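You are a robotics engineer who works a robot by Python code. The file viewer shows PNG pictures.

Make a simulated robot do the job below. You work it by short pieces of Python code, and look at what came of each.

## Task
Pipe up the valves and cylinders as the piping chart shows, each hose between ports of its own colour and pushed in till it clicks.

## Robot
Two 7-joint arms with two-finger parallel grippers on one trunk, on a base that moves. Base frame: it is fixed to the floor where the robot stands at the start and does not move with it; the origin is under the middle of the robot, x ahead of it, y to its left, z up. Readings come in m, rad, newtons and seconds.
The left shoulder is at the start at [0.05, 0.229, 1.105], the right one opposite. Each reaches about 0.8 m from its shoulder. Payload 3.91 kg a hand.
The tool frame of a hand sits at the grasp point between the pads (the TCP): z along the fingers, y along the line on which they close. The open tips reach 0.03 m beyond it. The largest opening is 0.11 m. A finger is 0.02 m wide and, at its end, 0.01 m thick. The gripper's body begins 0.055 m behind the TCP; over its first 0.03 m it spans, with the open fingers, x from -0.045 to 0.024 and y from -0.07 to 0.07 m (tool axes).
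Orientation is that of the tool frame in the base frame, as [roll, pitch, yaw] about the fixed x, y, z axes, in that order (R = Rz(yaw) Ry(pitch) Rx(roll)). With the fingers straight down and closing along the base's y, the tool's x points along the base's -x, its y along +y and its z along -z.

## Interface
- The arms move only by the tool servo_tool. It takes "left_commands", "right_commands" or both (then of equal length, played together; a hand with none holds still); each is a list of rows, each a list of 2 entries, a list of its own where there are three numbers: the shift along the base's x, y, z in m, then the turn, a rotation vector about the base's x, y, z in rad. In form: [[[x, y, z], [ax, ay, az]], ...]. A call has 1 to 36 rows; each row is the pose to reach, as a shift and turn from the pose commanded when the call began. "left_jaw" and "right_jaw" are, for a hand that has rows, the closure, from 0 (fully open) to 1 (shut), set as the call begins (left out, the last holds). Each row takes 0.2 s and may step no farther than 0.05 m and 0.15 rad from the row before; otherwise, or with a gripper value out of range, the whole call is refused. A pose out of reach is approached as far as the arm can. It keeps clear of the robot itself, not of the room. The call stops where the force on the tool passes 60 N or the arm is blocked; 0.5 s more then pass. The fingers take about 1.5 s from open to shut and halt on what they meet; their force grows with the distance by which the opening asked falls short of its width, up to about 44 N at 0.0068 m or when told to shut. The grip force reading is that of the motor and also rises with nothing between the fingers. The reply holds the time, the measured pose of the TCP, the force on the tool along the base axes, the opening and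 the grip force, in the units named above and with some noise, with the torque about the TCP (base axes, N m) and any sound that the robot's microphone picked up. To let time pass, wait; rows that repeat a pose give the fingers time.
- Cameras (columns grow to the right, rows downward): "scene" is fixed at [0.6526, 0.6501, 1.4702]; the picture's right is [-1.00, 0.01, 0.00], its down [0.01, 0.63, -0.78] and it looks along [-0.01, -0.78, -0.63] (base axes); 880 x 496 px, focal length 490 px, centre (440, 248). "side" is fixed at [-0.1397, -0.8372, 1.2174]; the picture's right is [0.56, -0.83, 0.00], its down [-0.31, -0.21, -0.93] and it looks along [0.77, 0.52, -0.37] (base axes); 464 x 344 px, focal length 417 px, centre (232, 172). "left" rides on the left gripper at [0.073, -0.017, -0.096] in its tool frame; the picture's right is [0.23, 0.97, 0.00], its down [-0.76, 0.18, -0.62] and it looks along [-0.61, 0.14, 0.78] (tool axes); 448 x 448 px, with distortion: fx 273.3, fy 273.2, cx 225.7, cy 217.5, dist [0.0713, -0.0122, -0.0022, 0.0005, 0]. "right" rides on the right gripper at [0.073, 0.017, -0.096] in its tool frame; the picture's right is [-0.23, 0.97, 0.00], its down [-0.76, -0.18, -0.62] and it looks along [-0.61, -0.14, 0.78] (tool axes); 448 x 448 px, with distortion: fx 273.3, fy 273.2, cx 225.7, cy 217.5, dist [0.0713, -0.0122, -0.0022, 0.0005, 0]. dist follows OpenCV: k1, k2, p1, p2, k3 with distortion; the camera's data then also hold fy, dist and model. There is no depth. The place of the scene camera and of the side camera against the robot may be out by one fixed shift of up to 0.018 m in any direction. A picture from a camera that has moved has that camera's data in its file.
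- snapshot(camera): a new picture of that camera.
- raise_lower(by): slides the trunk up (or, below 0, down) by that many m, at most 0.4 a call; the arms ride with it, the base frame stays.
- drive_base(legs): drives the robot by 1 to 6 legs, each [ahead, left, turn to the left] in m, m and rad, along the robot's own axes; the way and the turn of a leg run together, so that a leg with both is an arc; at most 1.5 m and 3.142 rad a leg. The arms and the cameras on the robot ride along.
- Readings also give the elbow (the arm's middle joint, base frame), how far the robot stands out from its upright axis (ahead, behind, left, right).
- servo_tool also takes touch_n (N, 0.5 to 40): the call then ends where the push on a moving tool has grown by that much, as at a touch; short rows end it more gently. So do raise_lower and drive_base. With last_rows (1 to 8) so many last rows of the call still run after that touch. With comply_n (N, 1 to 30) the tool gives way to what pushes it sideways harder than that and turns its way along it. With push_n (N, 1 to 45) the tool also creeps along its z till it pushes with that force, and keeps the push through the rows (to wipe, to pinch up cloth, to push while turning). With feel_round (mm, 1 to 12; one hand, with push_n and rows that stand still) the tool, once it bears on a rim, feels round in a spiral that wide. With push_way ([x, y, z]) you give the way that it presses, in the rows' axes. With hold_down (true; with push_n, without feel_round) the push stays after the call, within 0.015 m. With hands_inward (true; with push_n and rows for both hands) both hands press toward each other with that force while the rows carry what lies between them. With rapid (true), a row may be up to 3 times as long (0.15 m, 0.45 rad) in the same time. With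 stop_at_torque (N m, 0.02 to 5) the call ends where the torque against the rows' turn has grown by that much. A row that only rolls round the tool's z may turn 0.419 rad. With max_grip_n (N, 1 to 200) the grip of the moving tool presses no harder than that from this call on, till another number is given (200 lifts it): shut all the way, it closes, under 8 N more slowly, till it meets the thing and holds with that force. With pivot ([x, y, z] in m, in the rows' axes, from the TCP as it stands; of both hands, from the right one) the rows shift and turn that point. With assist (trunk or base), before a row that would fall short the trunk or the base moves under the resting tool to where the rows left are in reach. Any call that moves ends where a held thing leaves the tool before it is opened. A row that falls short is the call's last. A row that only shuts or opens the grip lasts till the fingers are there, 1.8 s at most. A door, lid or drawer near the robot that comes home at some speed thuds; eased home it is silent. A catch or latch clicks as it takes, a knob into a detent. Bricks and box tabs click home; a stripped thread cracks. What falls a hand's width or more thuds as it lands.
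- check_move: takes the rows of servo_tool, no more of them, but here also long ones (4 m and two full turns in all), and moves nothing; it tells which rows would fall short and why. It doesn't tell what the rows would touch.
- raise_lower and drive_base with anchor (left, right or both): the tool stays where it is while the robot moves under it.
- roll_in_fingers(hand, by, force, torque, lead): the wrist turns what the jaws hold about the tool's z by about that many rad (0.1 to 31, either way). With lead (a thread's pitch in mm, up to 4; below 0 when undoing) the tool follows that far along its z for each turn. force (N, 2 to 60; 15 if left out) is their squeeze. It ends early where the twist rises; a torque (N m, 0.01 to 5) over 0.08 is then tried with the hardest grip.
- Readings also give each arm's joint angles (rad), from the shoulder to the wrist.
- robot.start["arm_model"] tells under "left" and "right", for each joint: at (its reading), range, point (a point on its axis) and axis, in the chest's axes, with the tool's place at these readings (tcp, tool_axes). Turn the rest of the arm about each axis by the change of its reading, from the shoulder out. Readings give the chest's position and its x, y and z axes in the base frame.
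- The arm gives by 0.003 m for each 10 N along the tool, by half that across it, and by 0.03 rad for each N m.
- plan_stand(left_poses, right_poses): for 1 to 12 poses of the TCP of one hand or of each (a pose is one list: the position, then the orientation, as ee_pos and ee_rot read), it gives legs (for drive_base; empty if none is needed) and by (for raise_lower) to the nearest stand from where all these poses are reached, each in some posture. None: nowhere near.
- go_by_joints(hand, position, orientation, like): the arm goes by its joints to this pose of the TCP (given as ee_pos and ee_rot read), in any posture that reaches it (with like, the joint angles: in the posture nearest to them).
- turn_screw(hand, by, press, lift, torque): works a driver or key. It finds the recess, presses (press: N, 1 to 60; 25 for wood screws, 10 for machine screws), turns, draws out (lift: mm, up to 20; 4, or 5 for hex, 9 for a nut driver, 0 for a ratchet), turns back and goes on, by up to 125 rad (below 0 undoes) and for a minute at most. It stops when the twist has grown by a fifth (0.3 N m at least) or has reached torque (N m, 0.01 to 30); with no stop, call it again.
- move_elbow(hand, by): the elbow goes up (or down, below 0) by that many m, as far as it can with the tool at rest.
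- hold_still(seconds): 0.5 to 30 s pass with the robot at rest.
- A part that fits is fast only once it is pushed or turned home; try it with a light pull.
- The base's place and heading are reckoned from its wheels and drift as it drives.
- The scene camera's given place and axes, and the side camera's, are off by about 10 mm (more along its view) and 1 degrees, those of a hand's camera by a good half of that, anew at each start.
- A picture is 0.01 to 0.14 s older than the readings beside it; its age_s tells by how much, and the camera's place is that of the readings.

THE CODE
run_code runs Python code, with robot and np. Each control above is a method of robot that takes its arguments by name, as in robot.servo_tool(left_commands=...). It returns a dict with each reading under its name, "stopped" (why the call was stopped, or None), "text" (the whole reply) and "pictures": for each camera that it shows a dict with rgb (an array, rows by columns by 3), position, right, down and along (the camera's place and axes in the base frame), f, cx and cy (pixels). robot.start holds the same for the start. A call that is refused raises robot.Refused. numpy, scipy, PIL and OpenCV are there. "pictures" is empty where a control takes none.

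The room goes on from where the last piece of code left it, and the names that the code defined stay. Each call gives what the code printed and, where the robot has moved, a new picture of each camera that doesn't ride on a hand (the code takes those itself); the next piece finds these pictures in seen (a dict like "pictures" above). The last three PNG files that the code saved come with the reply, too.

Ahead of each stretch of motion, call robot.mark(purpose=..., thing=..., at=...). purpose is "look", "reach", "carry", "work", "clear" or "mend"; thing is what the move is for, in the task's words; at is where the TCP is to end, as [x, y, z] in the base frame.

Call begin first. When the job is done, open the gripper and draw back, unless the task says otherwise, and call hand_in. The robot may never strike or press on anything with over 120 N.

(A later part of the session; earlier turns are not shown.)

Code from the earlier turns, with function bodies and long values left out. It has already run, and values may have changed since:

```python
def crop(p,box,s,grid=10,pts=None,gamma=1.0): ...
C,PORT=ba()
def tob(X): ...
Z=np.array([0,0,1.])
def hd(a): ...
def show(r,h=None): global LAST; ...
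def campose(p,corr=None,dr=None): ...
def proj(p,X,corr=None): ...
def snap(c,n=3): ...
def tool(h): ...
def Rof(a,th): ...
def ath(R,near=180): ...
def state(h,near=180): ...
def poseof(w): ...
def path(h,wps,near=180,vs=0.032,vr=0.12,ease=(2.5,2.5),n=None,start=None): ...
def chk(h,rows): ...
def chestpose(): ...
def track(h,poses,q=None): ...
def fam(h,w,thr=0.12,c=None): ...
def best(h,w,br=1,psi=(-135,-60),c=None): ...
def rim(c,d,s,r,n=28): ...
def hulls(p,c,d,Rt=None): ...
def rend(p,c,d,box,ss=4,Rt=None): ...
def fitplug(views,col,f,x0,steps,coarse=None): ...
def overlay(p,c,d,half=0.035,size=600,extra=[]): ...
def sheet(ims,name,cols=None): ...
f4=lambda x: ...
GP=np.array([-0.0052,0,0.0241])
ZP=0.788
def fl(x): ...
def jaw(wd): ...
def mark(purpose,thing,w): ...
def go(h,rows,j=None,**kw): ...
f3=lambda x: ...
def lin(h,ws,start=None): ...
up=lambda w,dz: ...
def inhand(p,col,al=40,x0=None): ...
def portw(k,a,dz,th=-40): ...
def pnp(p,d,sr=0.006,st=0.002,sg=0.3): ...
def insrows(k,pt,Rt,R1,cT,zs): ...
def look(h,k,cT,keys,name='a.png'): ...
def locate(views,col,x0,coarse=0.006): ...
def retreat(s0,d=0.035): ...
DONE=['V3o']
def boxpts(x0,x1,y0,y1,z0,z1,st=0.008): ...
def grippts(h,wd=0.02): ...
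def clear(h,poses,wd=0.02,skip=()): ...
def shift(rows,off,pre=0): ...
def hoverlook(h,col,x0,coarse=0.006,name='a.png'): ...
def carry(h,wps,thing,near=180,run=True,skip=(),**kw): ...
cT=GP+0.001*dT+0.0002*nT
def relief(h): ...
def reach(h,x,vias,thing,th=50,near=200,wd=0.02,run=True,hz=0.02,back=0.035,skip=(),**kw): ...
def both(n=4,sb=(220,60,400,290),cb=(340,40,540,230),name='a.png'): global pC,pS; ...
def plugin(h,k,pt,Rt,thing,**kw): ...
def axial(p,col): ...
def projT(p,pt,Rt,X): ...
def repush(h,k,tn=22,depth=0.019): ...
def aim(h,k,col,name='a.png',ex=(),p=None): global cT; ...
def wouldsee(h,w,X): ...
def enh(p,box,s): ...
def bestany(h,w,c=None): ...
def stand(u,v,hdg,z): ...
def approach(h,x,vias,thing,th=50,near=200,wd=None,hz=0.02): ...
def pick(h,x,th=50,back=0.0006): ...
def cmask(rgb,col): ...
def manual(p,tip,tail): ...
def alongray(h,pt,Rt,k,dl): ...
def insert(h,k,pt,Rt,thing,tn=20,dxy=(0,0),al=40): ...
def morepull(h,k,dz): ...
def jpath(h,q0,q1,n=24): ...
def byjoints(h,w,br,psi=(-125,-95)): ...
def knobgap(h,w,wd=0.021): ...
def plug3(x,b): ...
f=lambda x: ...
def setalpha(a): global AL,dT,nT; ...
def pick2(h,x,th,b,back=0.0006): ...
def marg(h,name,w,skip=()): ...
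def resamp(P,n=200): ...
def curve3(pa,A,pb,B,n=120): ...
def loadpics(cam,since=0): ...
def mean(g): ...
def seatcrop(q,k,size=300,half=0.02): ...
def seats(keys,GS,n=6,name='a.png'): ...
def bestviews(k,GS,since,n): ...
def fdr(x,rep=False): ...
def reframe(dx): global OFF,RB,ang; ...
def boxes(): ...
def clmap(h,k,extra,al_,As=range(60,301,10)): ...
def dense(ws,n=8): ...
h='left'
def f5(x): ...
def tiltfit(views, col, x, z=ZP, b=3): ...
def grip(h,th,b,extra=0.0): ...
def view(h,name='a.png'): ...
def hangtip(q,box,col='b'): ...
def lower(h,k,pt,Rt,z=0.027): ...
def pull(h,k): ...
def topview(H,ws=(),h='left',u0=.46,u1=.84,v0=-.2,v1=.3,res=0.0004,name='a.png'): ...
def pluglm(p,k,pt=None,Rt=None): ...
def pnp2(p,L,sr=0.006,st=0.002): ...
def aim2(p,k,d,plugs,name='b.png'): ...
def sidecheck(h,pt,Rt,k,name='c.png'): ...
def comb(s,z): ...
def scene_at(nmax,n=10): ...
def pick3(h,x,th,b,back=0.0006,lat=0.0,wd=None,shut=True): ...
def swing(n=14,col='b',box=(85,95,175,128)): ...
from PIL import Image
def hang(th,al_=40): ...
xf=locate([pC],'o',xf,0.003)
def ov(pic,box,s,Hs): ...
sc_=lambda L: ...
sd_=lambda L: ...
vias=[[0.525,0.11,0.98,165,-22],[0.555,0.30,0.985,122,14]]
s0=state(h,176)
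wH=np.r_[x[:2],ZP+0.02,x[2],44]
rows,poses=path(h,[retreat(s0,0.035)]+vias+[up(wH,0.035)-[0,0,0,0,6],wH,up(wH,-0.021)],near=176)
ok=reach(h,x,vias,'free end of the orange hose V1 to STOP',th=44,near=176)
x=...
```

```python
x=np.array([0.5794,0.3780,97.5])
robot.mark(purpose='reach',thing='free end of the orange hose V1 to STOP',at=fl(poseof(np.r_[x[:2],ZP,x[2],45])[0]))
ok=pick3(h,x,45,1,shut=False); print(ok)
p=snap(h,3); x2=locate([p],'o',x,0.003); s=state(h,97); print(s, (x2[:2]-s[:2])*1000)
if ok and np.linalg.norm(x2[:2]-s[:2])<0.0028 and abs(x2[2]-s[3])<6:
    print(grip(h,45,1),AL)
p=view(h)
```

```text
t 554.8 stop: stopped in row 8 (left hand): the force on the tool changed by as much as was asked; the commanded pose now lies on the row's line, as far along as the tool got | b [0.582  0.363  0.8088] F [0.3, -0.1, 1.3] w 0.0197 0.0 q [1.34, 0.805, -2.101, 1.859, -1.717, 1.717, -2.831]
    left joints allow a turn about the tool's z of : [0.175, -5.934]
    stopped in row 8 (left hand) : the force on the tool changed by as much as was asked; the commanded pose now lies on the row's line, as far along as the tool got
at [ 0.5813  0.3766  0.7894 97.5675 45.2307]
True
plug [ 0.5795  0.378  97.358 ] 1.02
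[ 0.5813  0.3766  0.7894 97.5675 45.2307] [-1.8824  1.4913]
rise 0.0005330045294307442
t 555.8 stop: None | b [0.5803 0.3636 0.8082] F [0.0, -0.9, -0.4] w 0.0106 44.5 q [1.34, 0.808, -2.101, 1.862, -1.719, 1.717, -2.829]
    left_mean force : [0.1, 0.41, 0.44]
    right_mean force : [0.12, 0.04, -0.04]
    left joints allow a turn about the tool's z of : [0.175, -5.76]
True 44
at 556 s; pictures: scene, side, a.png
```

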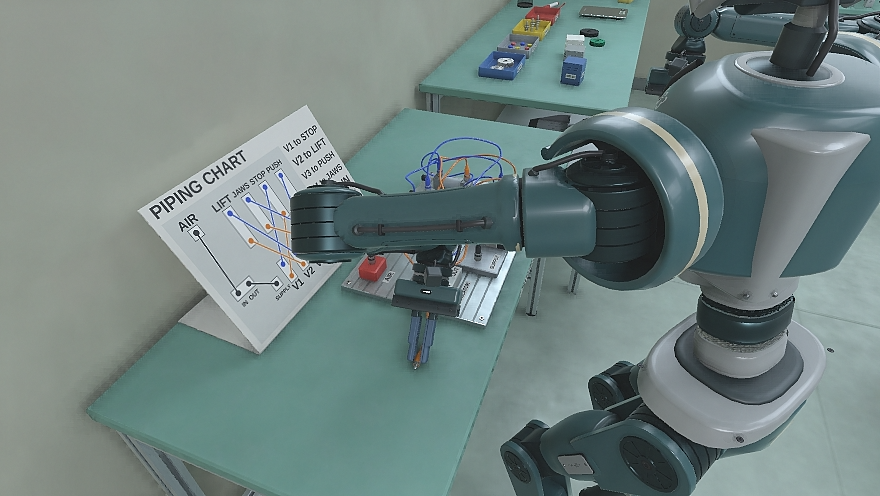

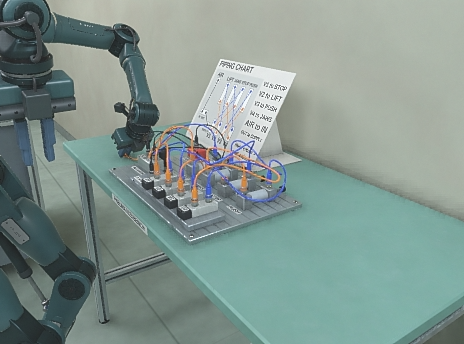

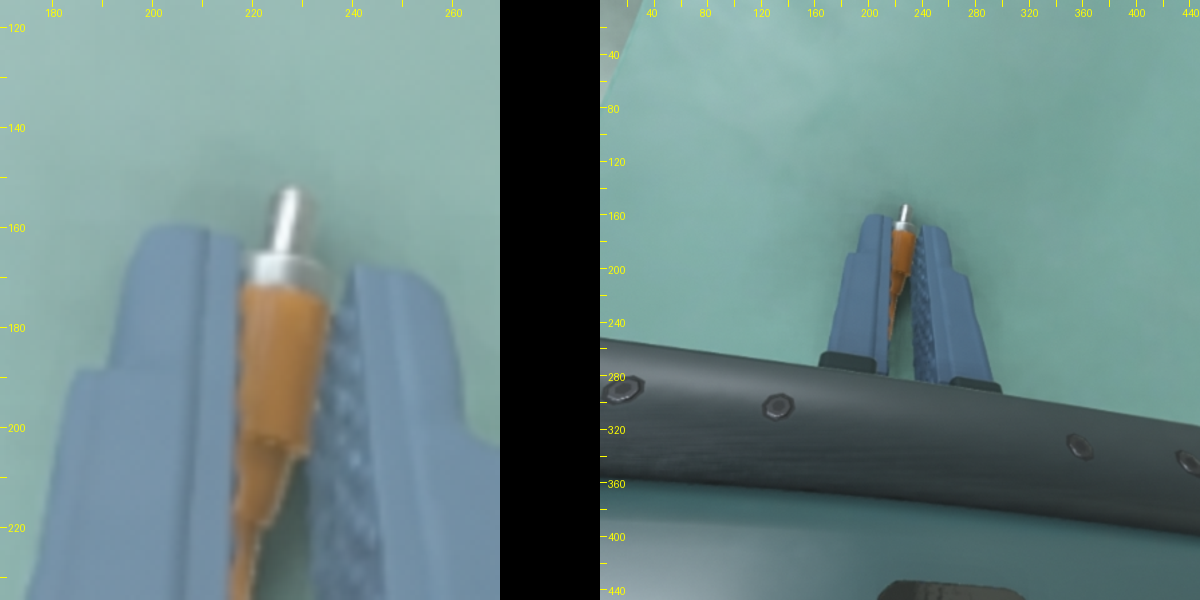

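```python
AX0=axial(p,'o'); print('axial on table',AX0)
k='STOPo'; wP=portw(k,165,0.038,-AL)
wps=[[0.581,0.378,0.86,100,40],[0.60,0.30,1.01,124,8],[0.64,0.11,1.04,152,-30],up(wP,0.085)+[-0.005,0.006,0,-1,0],up(wP,0.03)+[-0.004,0,0,0,0],wP+[-0.001,0,0,0,0]]
rows,poses=path(h,wps,near=98,vs=0.03,ease=(2.5,3.5)); print([round(m,2) for e,m,q,el in track(h,poses)])
if carry(h,wps,'orange hose from V1 to the orange port of STOP',near=98,vs=0.03,ease=(2.5,3.5)):
    p=snap(h,6); sheet([crop(p,(160,100,290,230),5,gamma=.7),crop(p,(0,0,448,448),650/448,grid=20)],'b.png')
    p,pt,Rt,d=aim(h,k,'o',p=p)
```

```text
axial on table 0.0005999999999999894
[np.float64(0.17), np.float64(0.18), np.float64(0.19), np.float64(0.2), np.float64(0.19), np.float64(0.19), np.float64(0.19), np.float64(0.21), np.float64(0.24), np.float64(0.28), np.float64(0.28), np.float64(0.27), np.float64(0.26), np.float64(0.25), np.float64(0.26), np.float64(0.28), np.float64(0.31), np.float64(0.37), np.float64(0.44), np.float64(0.52), np.float64(0.55), np.float64(0.56), np.float64(0.57), np.float64(0.55), np.float64(0.5), np.float64(0.47), np.float64(0.46), np.float64(0.45), np.float64(0.45)]
29 every row is in reach {'body': (44.7, 'V3bplug', 26), 'cam': (27.8, 'V2oplug', 26), 'wrist': (60.9, 'INplug', 0), 'fing': (25.7, 'STOPo', 26)}
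t 561.9 stop: None | b [ 0.6465 -0.0535  0.8898] F [0.0, 0.2, 0.3] w 0.0106 43.6 q [1.471, 0.068, -1.943, 1.389, -2.389, 1.361, -1.222]
    left joints allow a turn about the tool's z of : [2.094, -4.538]
['STOPo'] rms 0.01 rot [ 0.5604 -0.3334  0.2849] shift [0.782  1.5818 0.023 ] sd [1.7806 1.0816 1.0132] 
axial 0.7 plug-port mm [-1.0342  0.1191 35.8123] [165.1 -44. ]
at 563 s; pictures: scene, side, b.png, a.png
```

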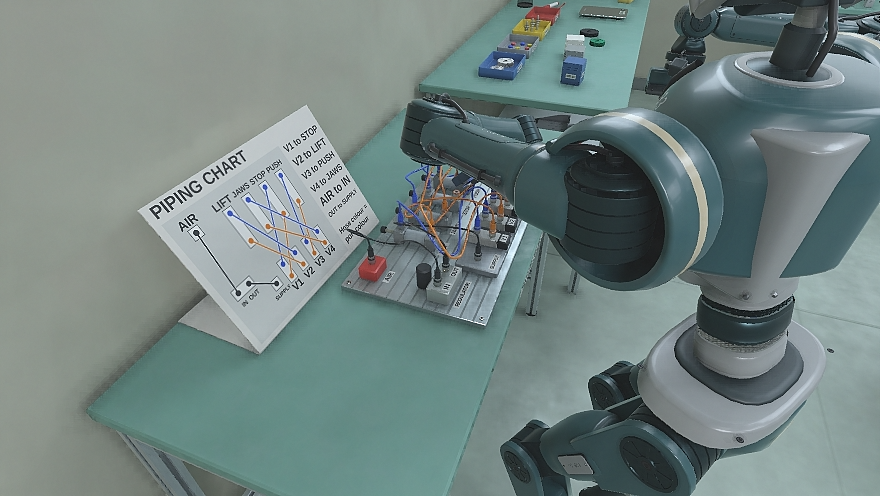

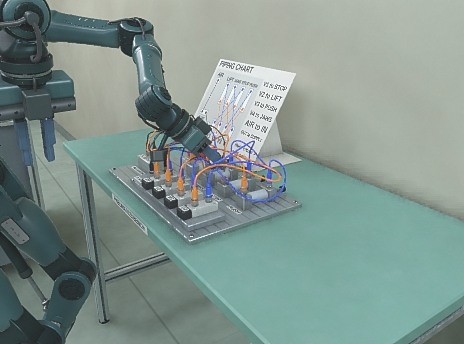

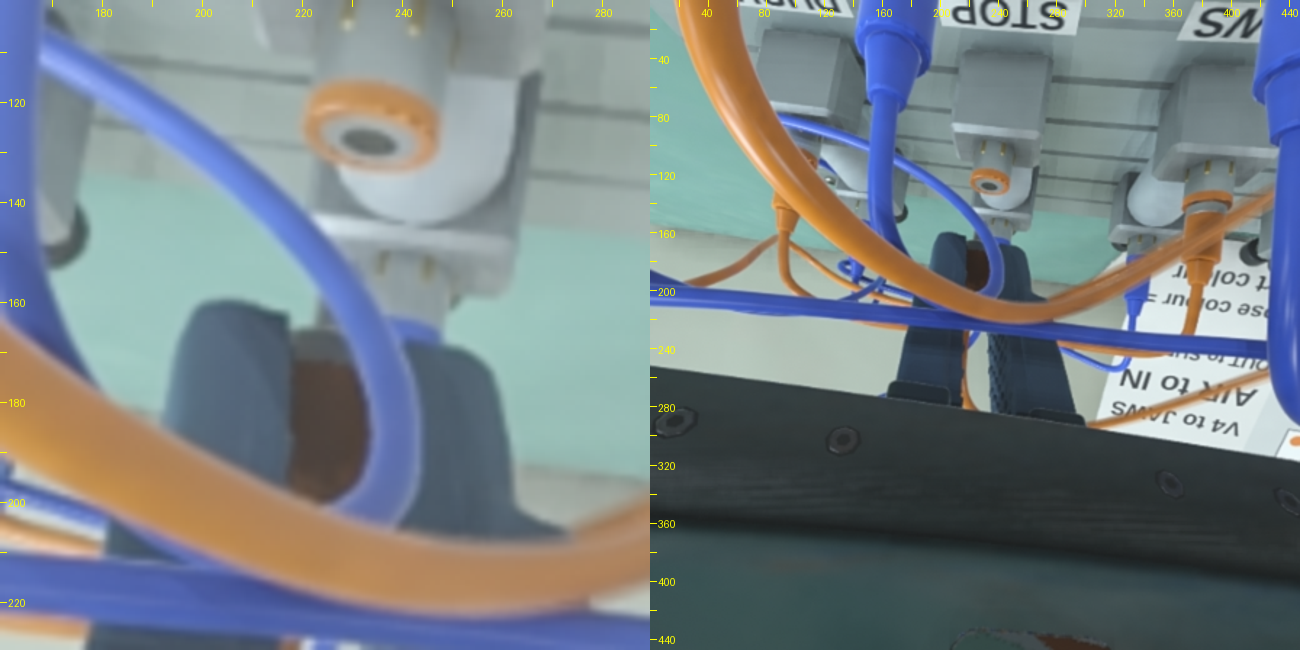

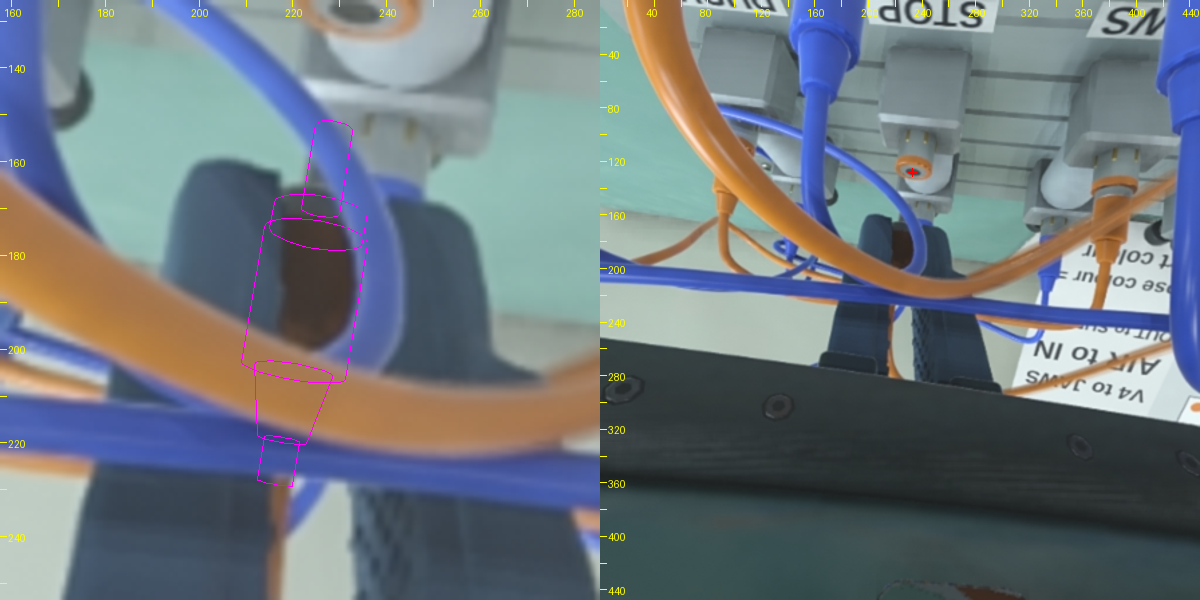

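```python
pt,Rt=aim2(p,k,d,['JAWSo','JAWSb'])
sidecheck(h,pt,Rt,k)
print(proj(p,np.array([PORT['V3b']+Z*z for z in (0.011,0.0215,0.03)])))
```

```text
JAWSo 1.7 [1.4467 0.4049]
JAWSb 0.51 [ 1.6168 10.3308]
[[-0.02, 0.08], [-0.12, 0.02], [0.78, -11.63]] rot [-2.5063  9.6365  6.1421] shift [ 1.7961  1.3093 -0.2222] sd [0.8818 0.585  0.5426] 
plug-port [-0.0772  0.276  35.4397]
[[177.0399  -0.1429]
 [169.1236  42.0616]
 [162.5208  76.6897]]
at 563 s; pictures: b.png, c.png
```

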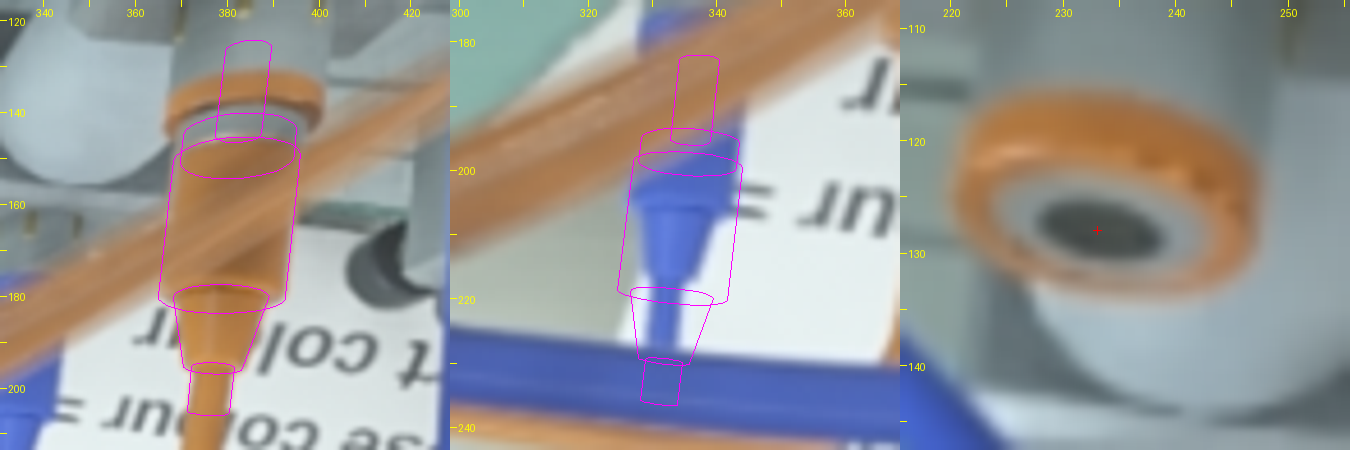

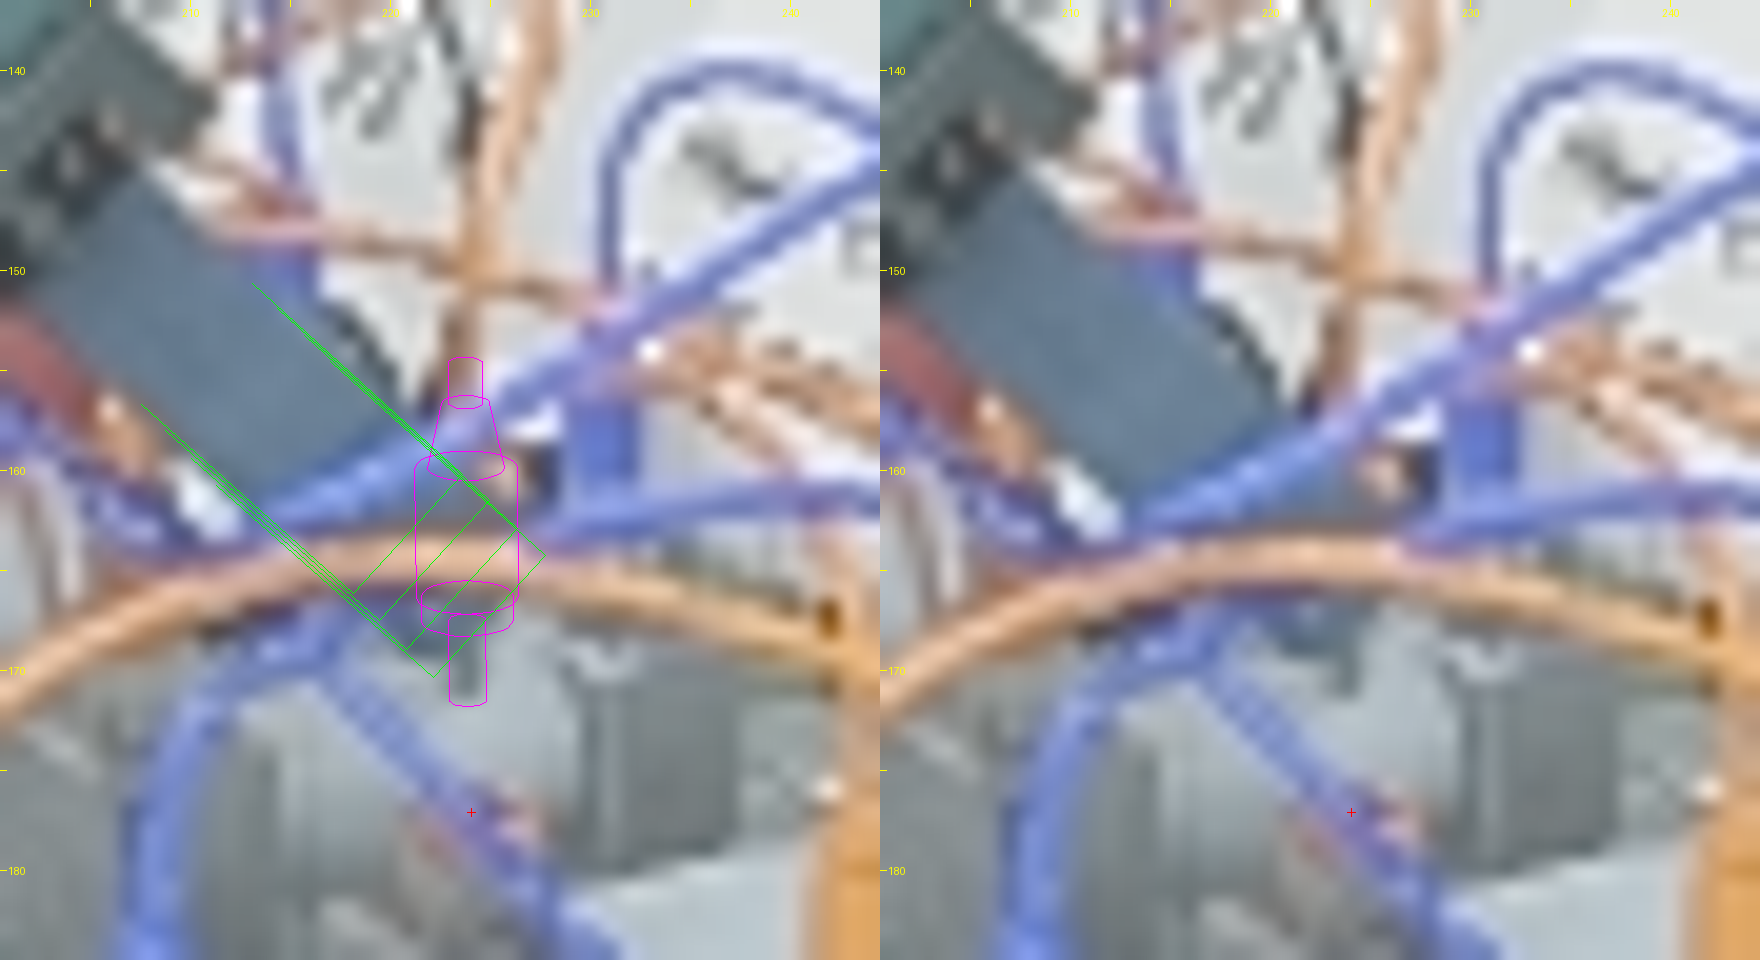

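```python
pt,Rt=aim2(p,k,d,['JAWSo'])
off=tob(pt+Rt@cT-PORT[k])
if np.abs(off[:2]).max()<0.0025:
    ok=plugin(h,k,pt,Rt,'orange hose into the orange port of STOP',al=AL); print(ok,DONE)
p=view(h)
```

```text
JAWSo 1.7 [1.4467 0.4049]
[[0.01, 0.07], [0.04, -0.55]] rot [-3.4628  0.7843  1.9138] shift [ 1.2545  1.4984 -0.2935] sd [0.728  0.5118 0.4284] 
plug-port [-0.5494  0.1952 35.5287]
t 565.8 stop: stopped in row 14 (left hand): the force on the tool changed by as much as was asked; the commanded pose now lies on the row's line, as far along as the tool got | b [ 0.6469 -0.0549  0.8665] F [1.2, 0.0, 3.3] w 0.0106 43.6 q [1.429, 0.047, -1.972, 1.339, -2.419, 1.33, -1.208]
    left joints allow a turn about the tool's z of : [2.094, -4.538]
    heard : snap
    stopped in row 14 (left hand) : the force on the tool changed by as much as was asked; the commanded pose now lies on the row's line, as far along as the tool got
height over port about 11.2 F [1.1098 0.4564 3.3   ]
t 566.6 stop: None | b [ 0.6469 -0.0547  0.8666] F [2.2, -3.8, -3.3] w 0.0106 44.0 q [1.431, 0.049, -1.972, 1.344, -2.419, 1.33, -1.206]
    left_mean force : [2.53, -3.76, -3.31]
    right_mean force : [-0.16, 0.06, 0.12]
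    left joints allow a turn about the tool's z of : [2.094, -4.538]
HOLDS [2.53, -3.76, -3.31] rose 0.1
True ['V3o', 'PUSHo', 'PUSHb', 'V3b', 'AIR', 'IN', 'SUPPLY', 'OUT', 'V4b', 'JAWSb', 'JAWSo', 'V4o', 'V1b', 'STOPb', 'LIFTb', 'V2b', 'LIFTo', 'V2o', 'V1o', 'STOPo']
at 567 s; pictures: scene, side, b.png, a.png
```

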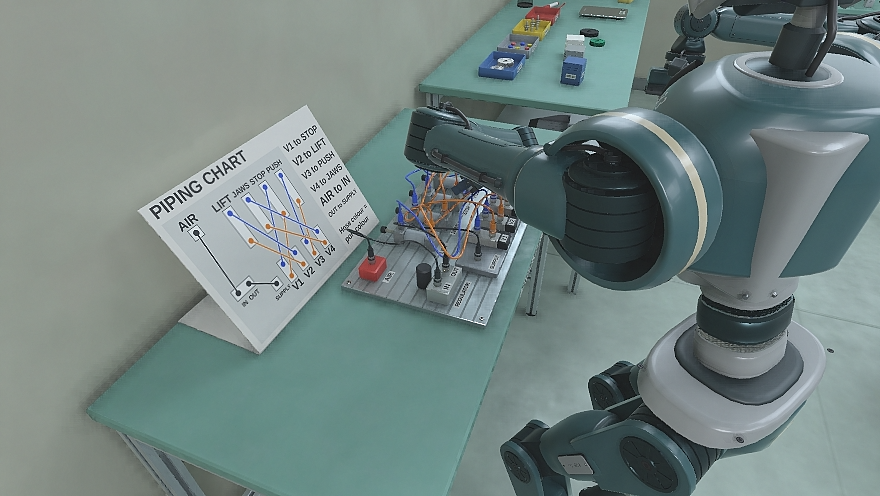

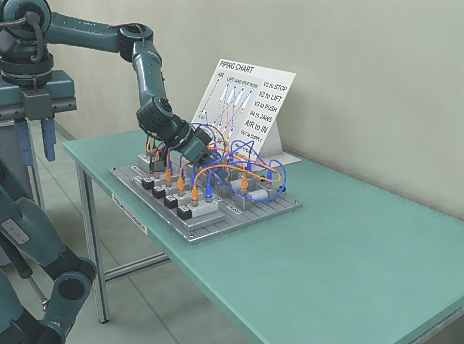

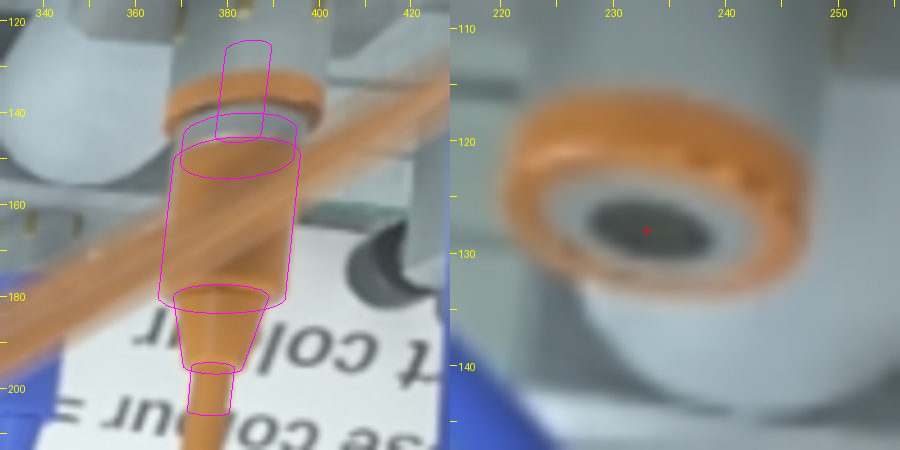

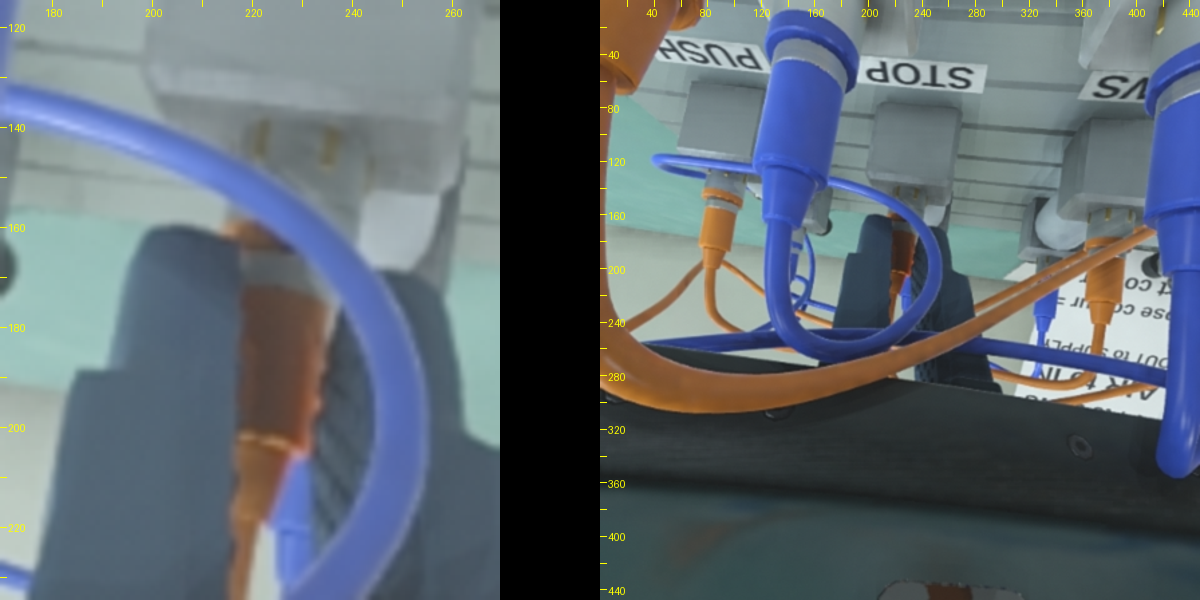

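```python
pL1=snap('left',6)
s0=state(h,165)
w1=retreat(s0,0.04); w2=np.array([0.60,-0.04,0.975,165,-42.]); wE=np.array([0.475,0.0,1.05,168,-25.])
rows,poses=path(h,[w1,w2],near=165,vs=0.026,ease=(2.5,2)); rows=shift(rows,relief(h),2)
print(len(rows),chk(h,rows),clear(h,poses[2:],0.02))
rows2,poses2=path(h,[wE],near=165,start=poses[-1]); print(len(rows2),clear(h,poses2,0.11))
rA,pA=path(h,[w1,w2,wE],near=165); print(chk(h,rA))
for (e,m,q,el),(p_,R_) in zip(track(h,pA),pA): print(round(m,2),np.round(q,2),np.round(tob(p_+R_@GP),3),np.round(el,2))
print(tob(LAST['right_ee_pos']),LAST['right_width'])
```

```text
10 every row is in reach {'body': (53.5, 'V3oplug', 0), 'cam': (54.5, 'V2oplug', 0), 'wrist': (82.7, 'V2oplug', 0), 'fing': (28.0, 'V3bplug', 0)}
8 {'body': (149.8, 'V1oplug', 0), 'cam': (156.6, 'V2oplug', 0), 'wrist': (187.8, 'V1oplug', 0), 'fing': (98.6, 'V3bplug', 0)}
every row is in reach
0.45 [ 1.46  0.05 -1.98  1.38 -2.4   1.35 -1.19] [ 0.661 -0.058  0.859] [0.6  0.24 1.13]
0.45 [ 1.5   0.05 -1.98  1.45 -2.37  1.39 -1.15] [ 0.646 -0.054  0.874] [0.6  0.24 1.15]
0.46 [ 1.56  0.05 -1.97  1.53 -2.32  1.44 -1.13] [ 0.632 -0.05   0.899] [0.6  0.24 1.17]
0.46 [ 1.62  0.06 -1.95  1.59 -2.26  1.48 -1.13] [ 0.622 -0.047  0.926] [0.6  0.24 1.19]
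0.47 [ 1.69  0.07 -1.92  1.64 -2.18  1.51 -1.13] [ 0.612 -0.044  0.954] [0.6  0.25 1.21]
0.47 [ 1.75  0.07 -1.89  1.69 -2.1   1.54 -1.12] [ 0.597 -0.039  0.978] [0.6  0.25 1.23]
0.45 [ 1.81  0.06 -1.86  1.74 -2.01  1.56 -1.1 ] [ 0.577 -0.033  0.998] [0.59 0.25 1.25]
0.43 [ 1.86  0.05 -1.82  1.77 -1.9   1.58 -1.08] [ 0.554 -0.026  1.015] [0.59 0.25 1.26]
0.42 [ 1.91  0.04 -1.79  1.8  -1.79  1.59 -1.05] [ 0.53  -0.018  1.029] [0.58 0.25 1.28]
0.42 [ 1.95  0.03 -1.75  1.82 -1.68  1.59 -1.02] [ 0.504 -0.009  1.041] [0.58 0.25 1.29]
0.42 [ 1.99  0.02 -1.73  1.83 -1.59  1.58 -0.99] [ 0.484 -0.003  1.047] [0.57 0.25 1.3 ]
0.42 [ 2.01  0.02 -1.73  1.83 -1.54  1.56 -0.98] [ 0.475 -0.     1.05 ] [0.57 0.25 1.31]
[ 0.2612 -0.1729  1.0238] 0.0205
at 567 s; pictures: scene, side
```

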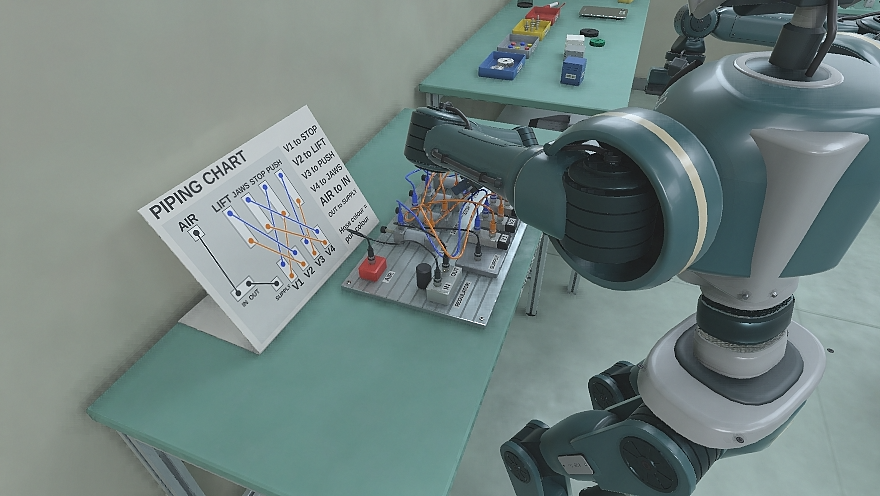

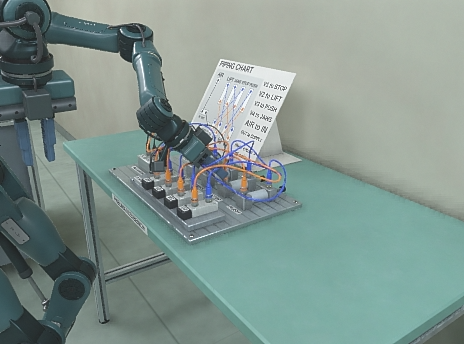

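```python
mark('clear','orange hose at the orange port of STOP',w2)
r=go(h,rows,jaw(0.02))
pL2=snap('left',6); pS=snap('side',6)
sheet([crop(pL2,(0,0,448,448),2,grid=20,gamma=.85),crop(pS,(125,60,305,240),896/180,gamma=.85)],'a.png')
```

```text
t 569.0 stop: None | b [ 0.5797 -0.0351  0.9884] F [1.0, -0.9, 0.5] w 0.0206 0.0 q [1.646, 0.093, -1.803, 1.679, -2.203, 1.614, -1.176]
    left joints allow a turn about the tool's z of : [1.92, -4.538]
at 569 s; pictures: scene, side, a.png
```

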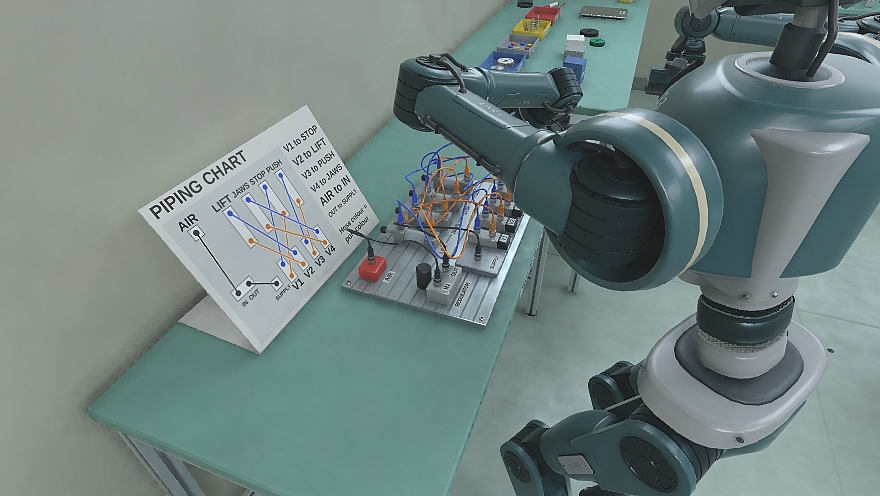

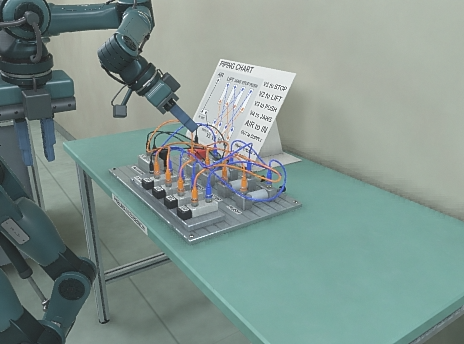

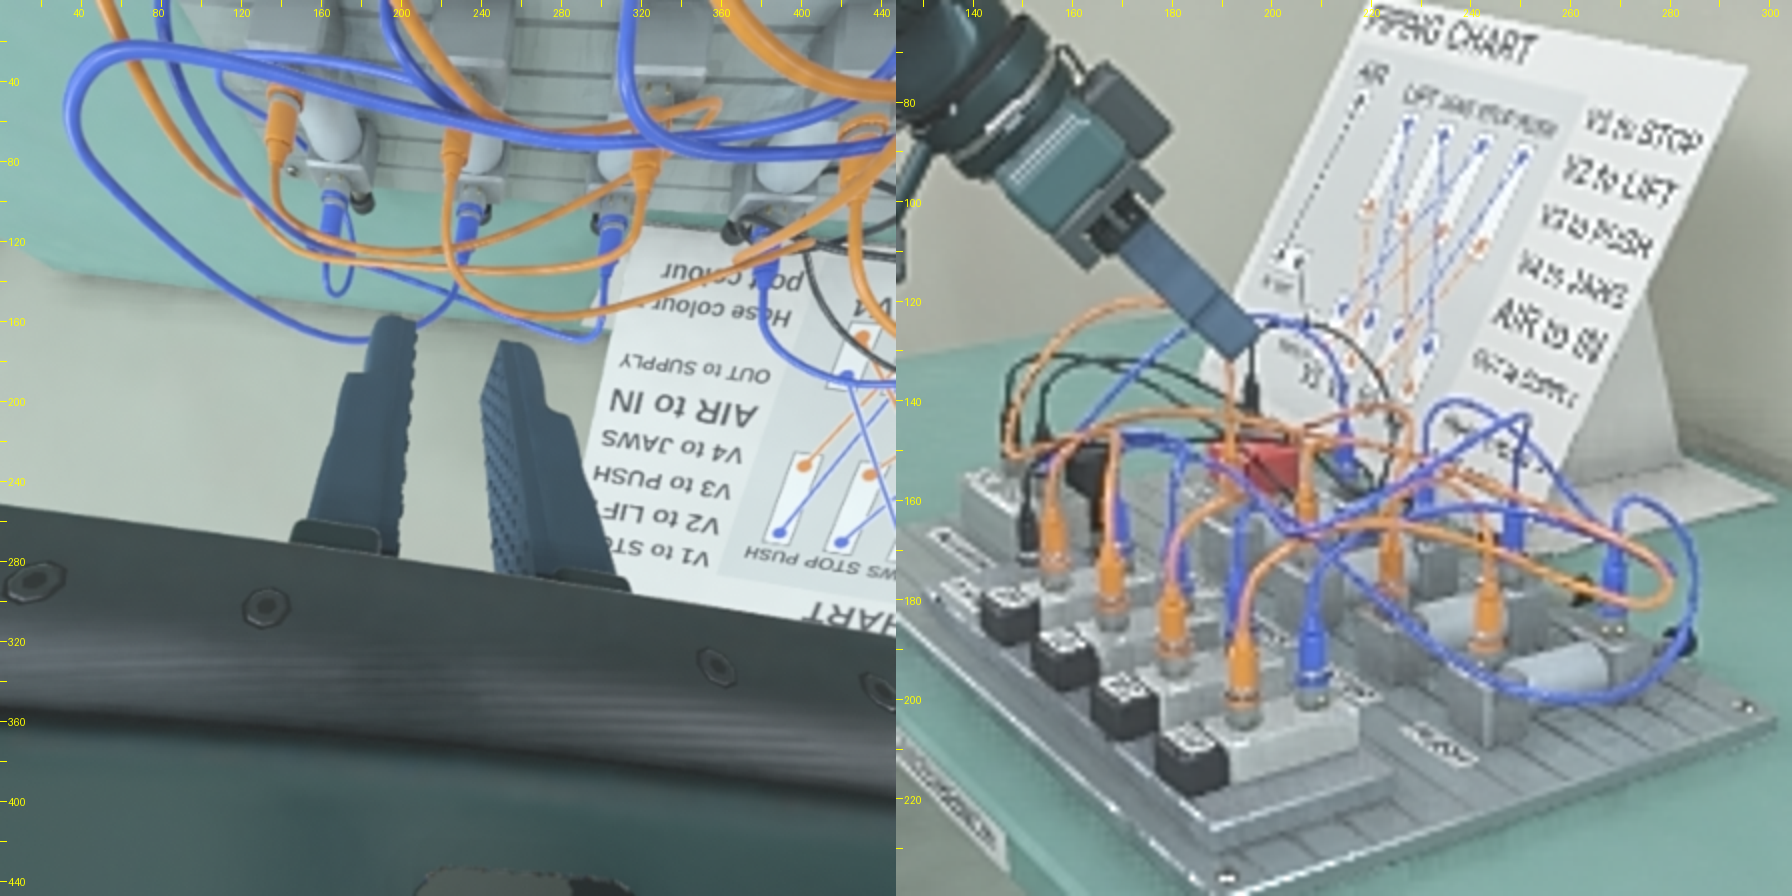

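```python
pC=snap('scene',16); pS=snap('side',16)
order=['AIR','IN','OUT','SUPPLY','V1o','V1b','V2o','V2b','V3o','V3b','V4o','V4b','LIFTo','LIFTb','JAWSo','JAWSb','STOPo','STOPb','PUSHo','PUSHb']
sheet([seatcrop(pC,k_,300,0.025) for k_ in order],'a.png',cols=5)
sheet([seatcrop(pS,k_,300,0.025) for k_ in order],'b.png',cols=5)
```

```text
at 569 s; pictures: a.png, b.png
```

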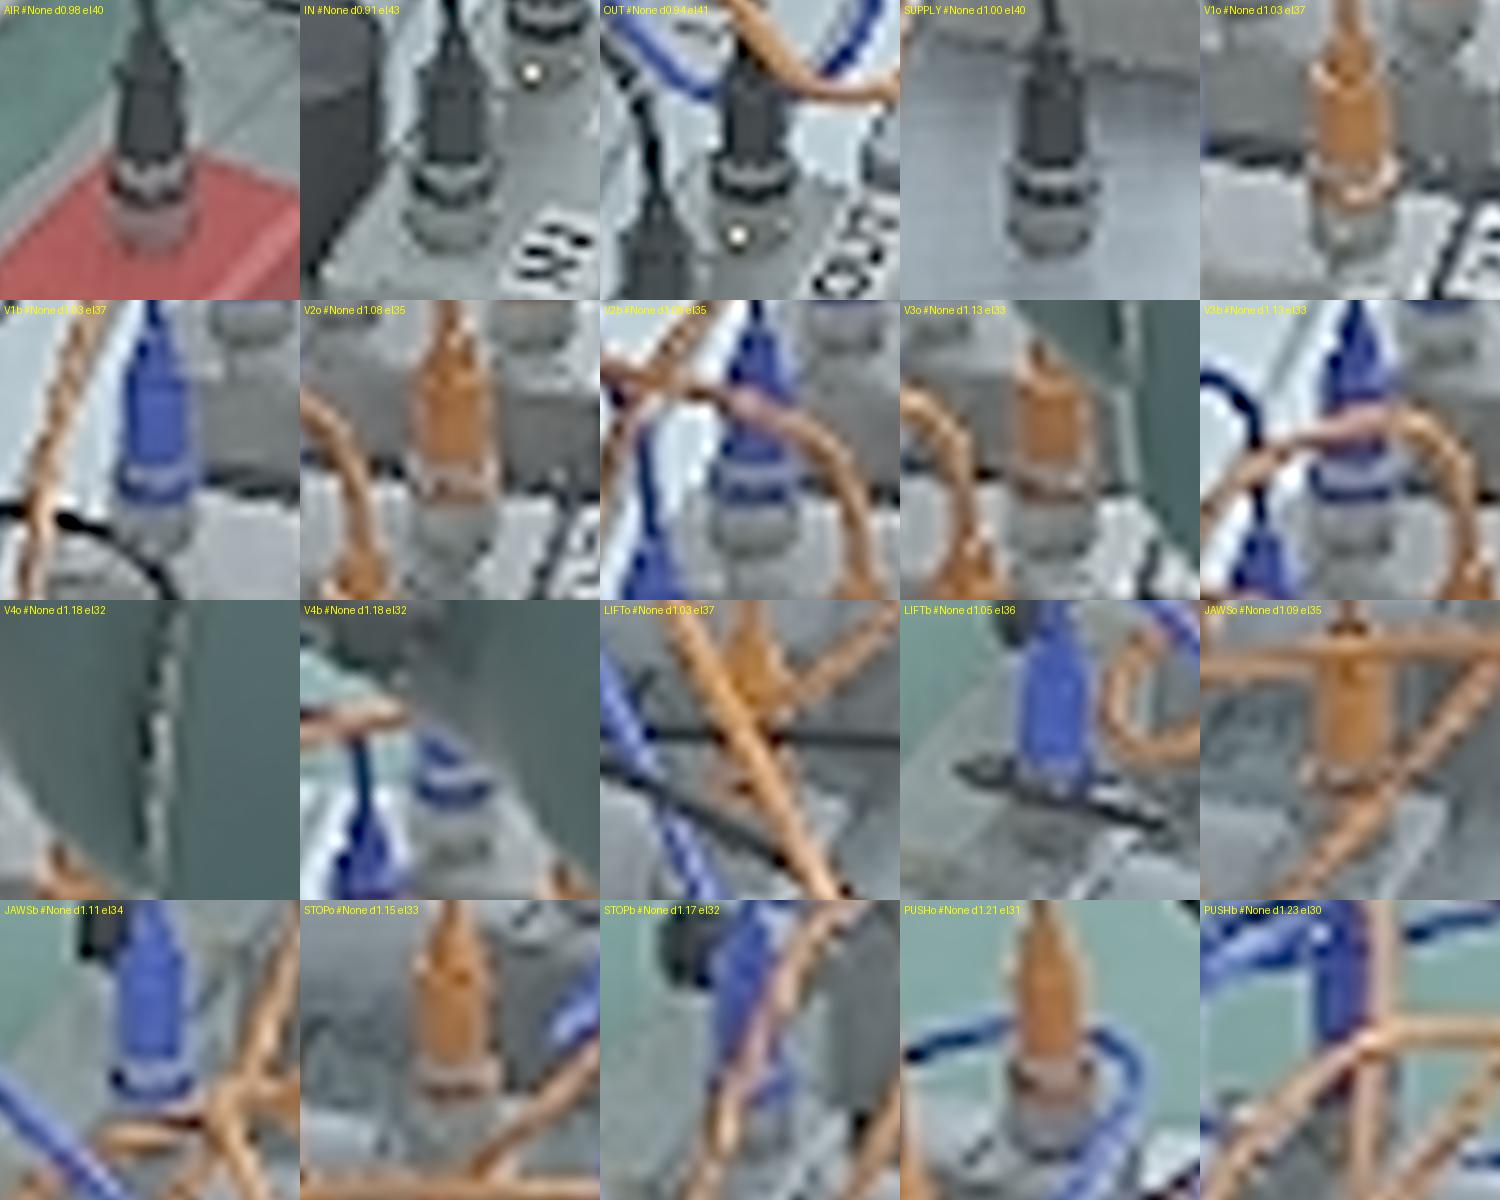

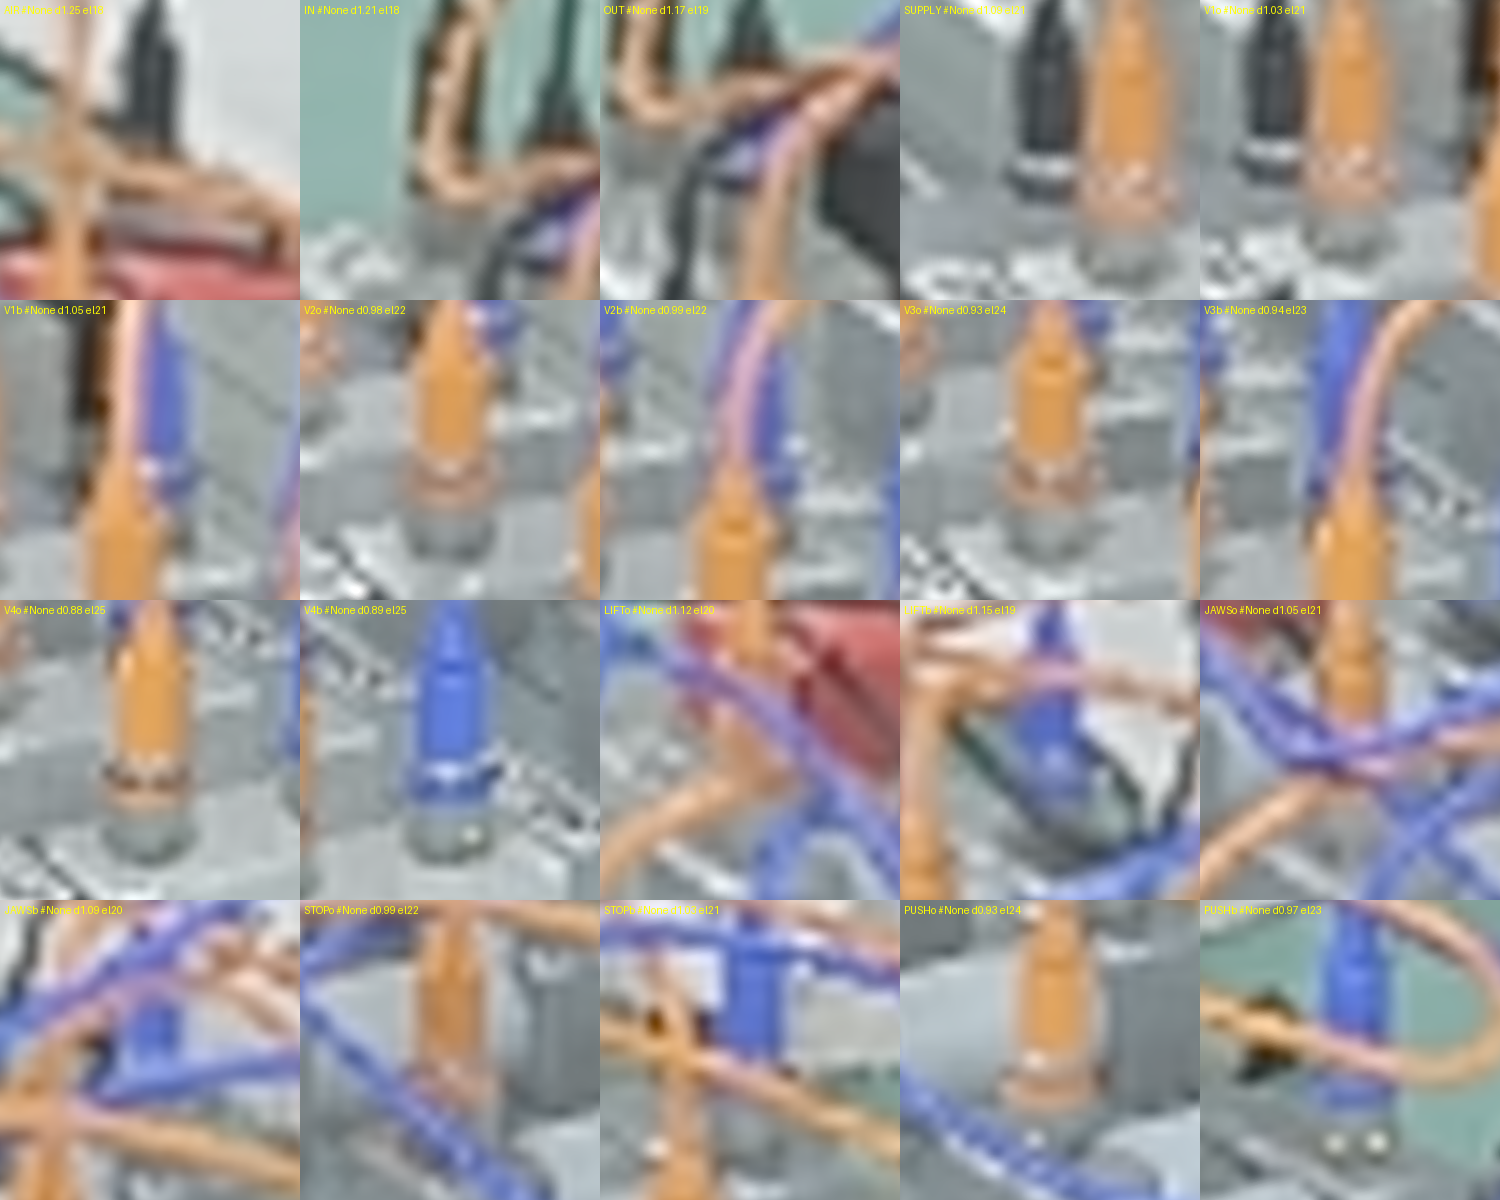

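```python
import glob,os
fs=glob.glob('/workdir/runs/start0/pics/*_left.json'); nmax=max(int(os.path.basename(f).split('_')[0]) for f in fs)
GS=loadpics('left',nmax-1100); print(nmax,len(GS),[(g[-1]['n'],np.round(tob(campose(g[-1])[1]),2).tolist()) for g in GS])
```

```text
2059 63 [(1072, [0.23, 0.24, 1.22]), (1095, [0.64, 0.37, 1.22]), (1104, [0.68, 0.46, 0.95]), (1106, [0.67, 0.46, 0.93]), (1113, [0.67, 0.46, 0.93]), (1146, [0.65, 0.6, 1.44]), (1151, [0.45, 0.03, 0.94]), (1172, [0.44, 0.03, 0.91]), (1174, [0.44, 0.02, 0.9]), (1201, [0.44, 0.03, 0.9]), (1224, [0.54, 0.35, 0.96]), (1226, [0.55, 0.34, 0.93]), (1228, [0.54, 0.35, 0.93]), (1245, [0.64, 0.04, 0.93]), (1247, [0.64, 0.04, 0.89]), (1254, [0.64, 0.04, 0.89]), (1282, [0.69, 0.18, 0.95]), (1289, [0.66, 0.24, 0.9]), (1319, [0.66, 0.24, 0.97]), (1381, [0.7, 0.43, 0.95]), (1383, [0.7, 0.43, 0.93]), (1389, [0.69, 0.43, 0.93]), (1426, [0.66, 0.54, 1.44]), (1435, [0.59, 0.5, 1.36]), (1474, [0.63, 0.01, 0.93]), (1476, [0.63, 0.0, 0.89]), (1480, [0.63, 0.01, 0.89]), (1528, [0.63, 0.01, 0.9]), (1543, [0.63, 0.35, 0.95]), (1555, [0.62, 0.34, 0.93]), (1562, [0.44, 0.0, 0.92]), (1564, [0.44, -0.0, 0.9]), (1593, [0.44, -0.0, 0.9]), (1608, [0.59, 0.33, 0.95]), (1619, [0.59, 0.32, 0.93]), (1644, [0.59, 0.43, 1.4]), (1671, [0.58, 0.43, 1.38]), (1683, [0.57, 0.35, 1.38]), (1699, [0.57, 0.33, 1.38]), (1708, [0.58, 0.42, 1.39]), (1731, [0.58, 0.43, 1.39]), (1754, [0.53, 0.07, 0.91]), (1756, [0.53, 0.06, 0.89]), (1779, [0.53, 0.07, 0.89]), (1794, [0.55, 0.35, 0.95]), (1796, [0.56, 0.36, 0.93]), (1803, [0.56, 0.36, 0.93]), (1810, [0.41, -0.02, 0.91]), (1812, [0.4, -0.02, 0.89]), (1853, [0.41, -0.02, 0.9]), (1886, [0.56, 0.48, 0.95]), (1894, [0.56, 0.47, 0.93]), (1908, [0.41, 0.05, 0.91]), (1935, [0.4, 0.05, 0.91]), (1937, [0.4, 0.05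, 0.89]), (1975, [0.4, 0.05, 0.89]), (2000, [0.56, 0.35, 0.95]), (2006, [0.57, 0.34, 0.93]), (2013, [0.57, 0.34, 0.93]), (2033, [0.53, -0.04, 0.91]), (2035, [0.52, -0.04, 0.88]), (2050, [0.53, -0.04, 0.89]), (2059, [0.46, -0.02, 1.01])]
at 569 s; pictures: none, as the robot has not moved
```

```python
since={'LIFTo':1779,'V2o':1853,'V1o':1975,'STOPo':2050}
ims=[]
for k_ in order:
    b=bestviews(k_,GS,since.get(k_,1593),2)
    ims+= [seatcrop(mean(g),k_,220,0.017) for g in b]+[Image.new('RGB',(220,220))]*(2-len(b))
sheet(ims,'a.png',cols=8)
```

```text
at 569 s; pictures: a.png
```

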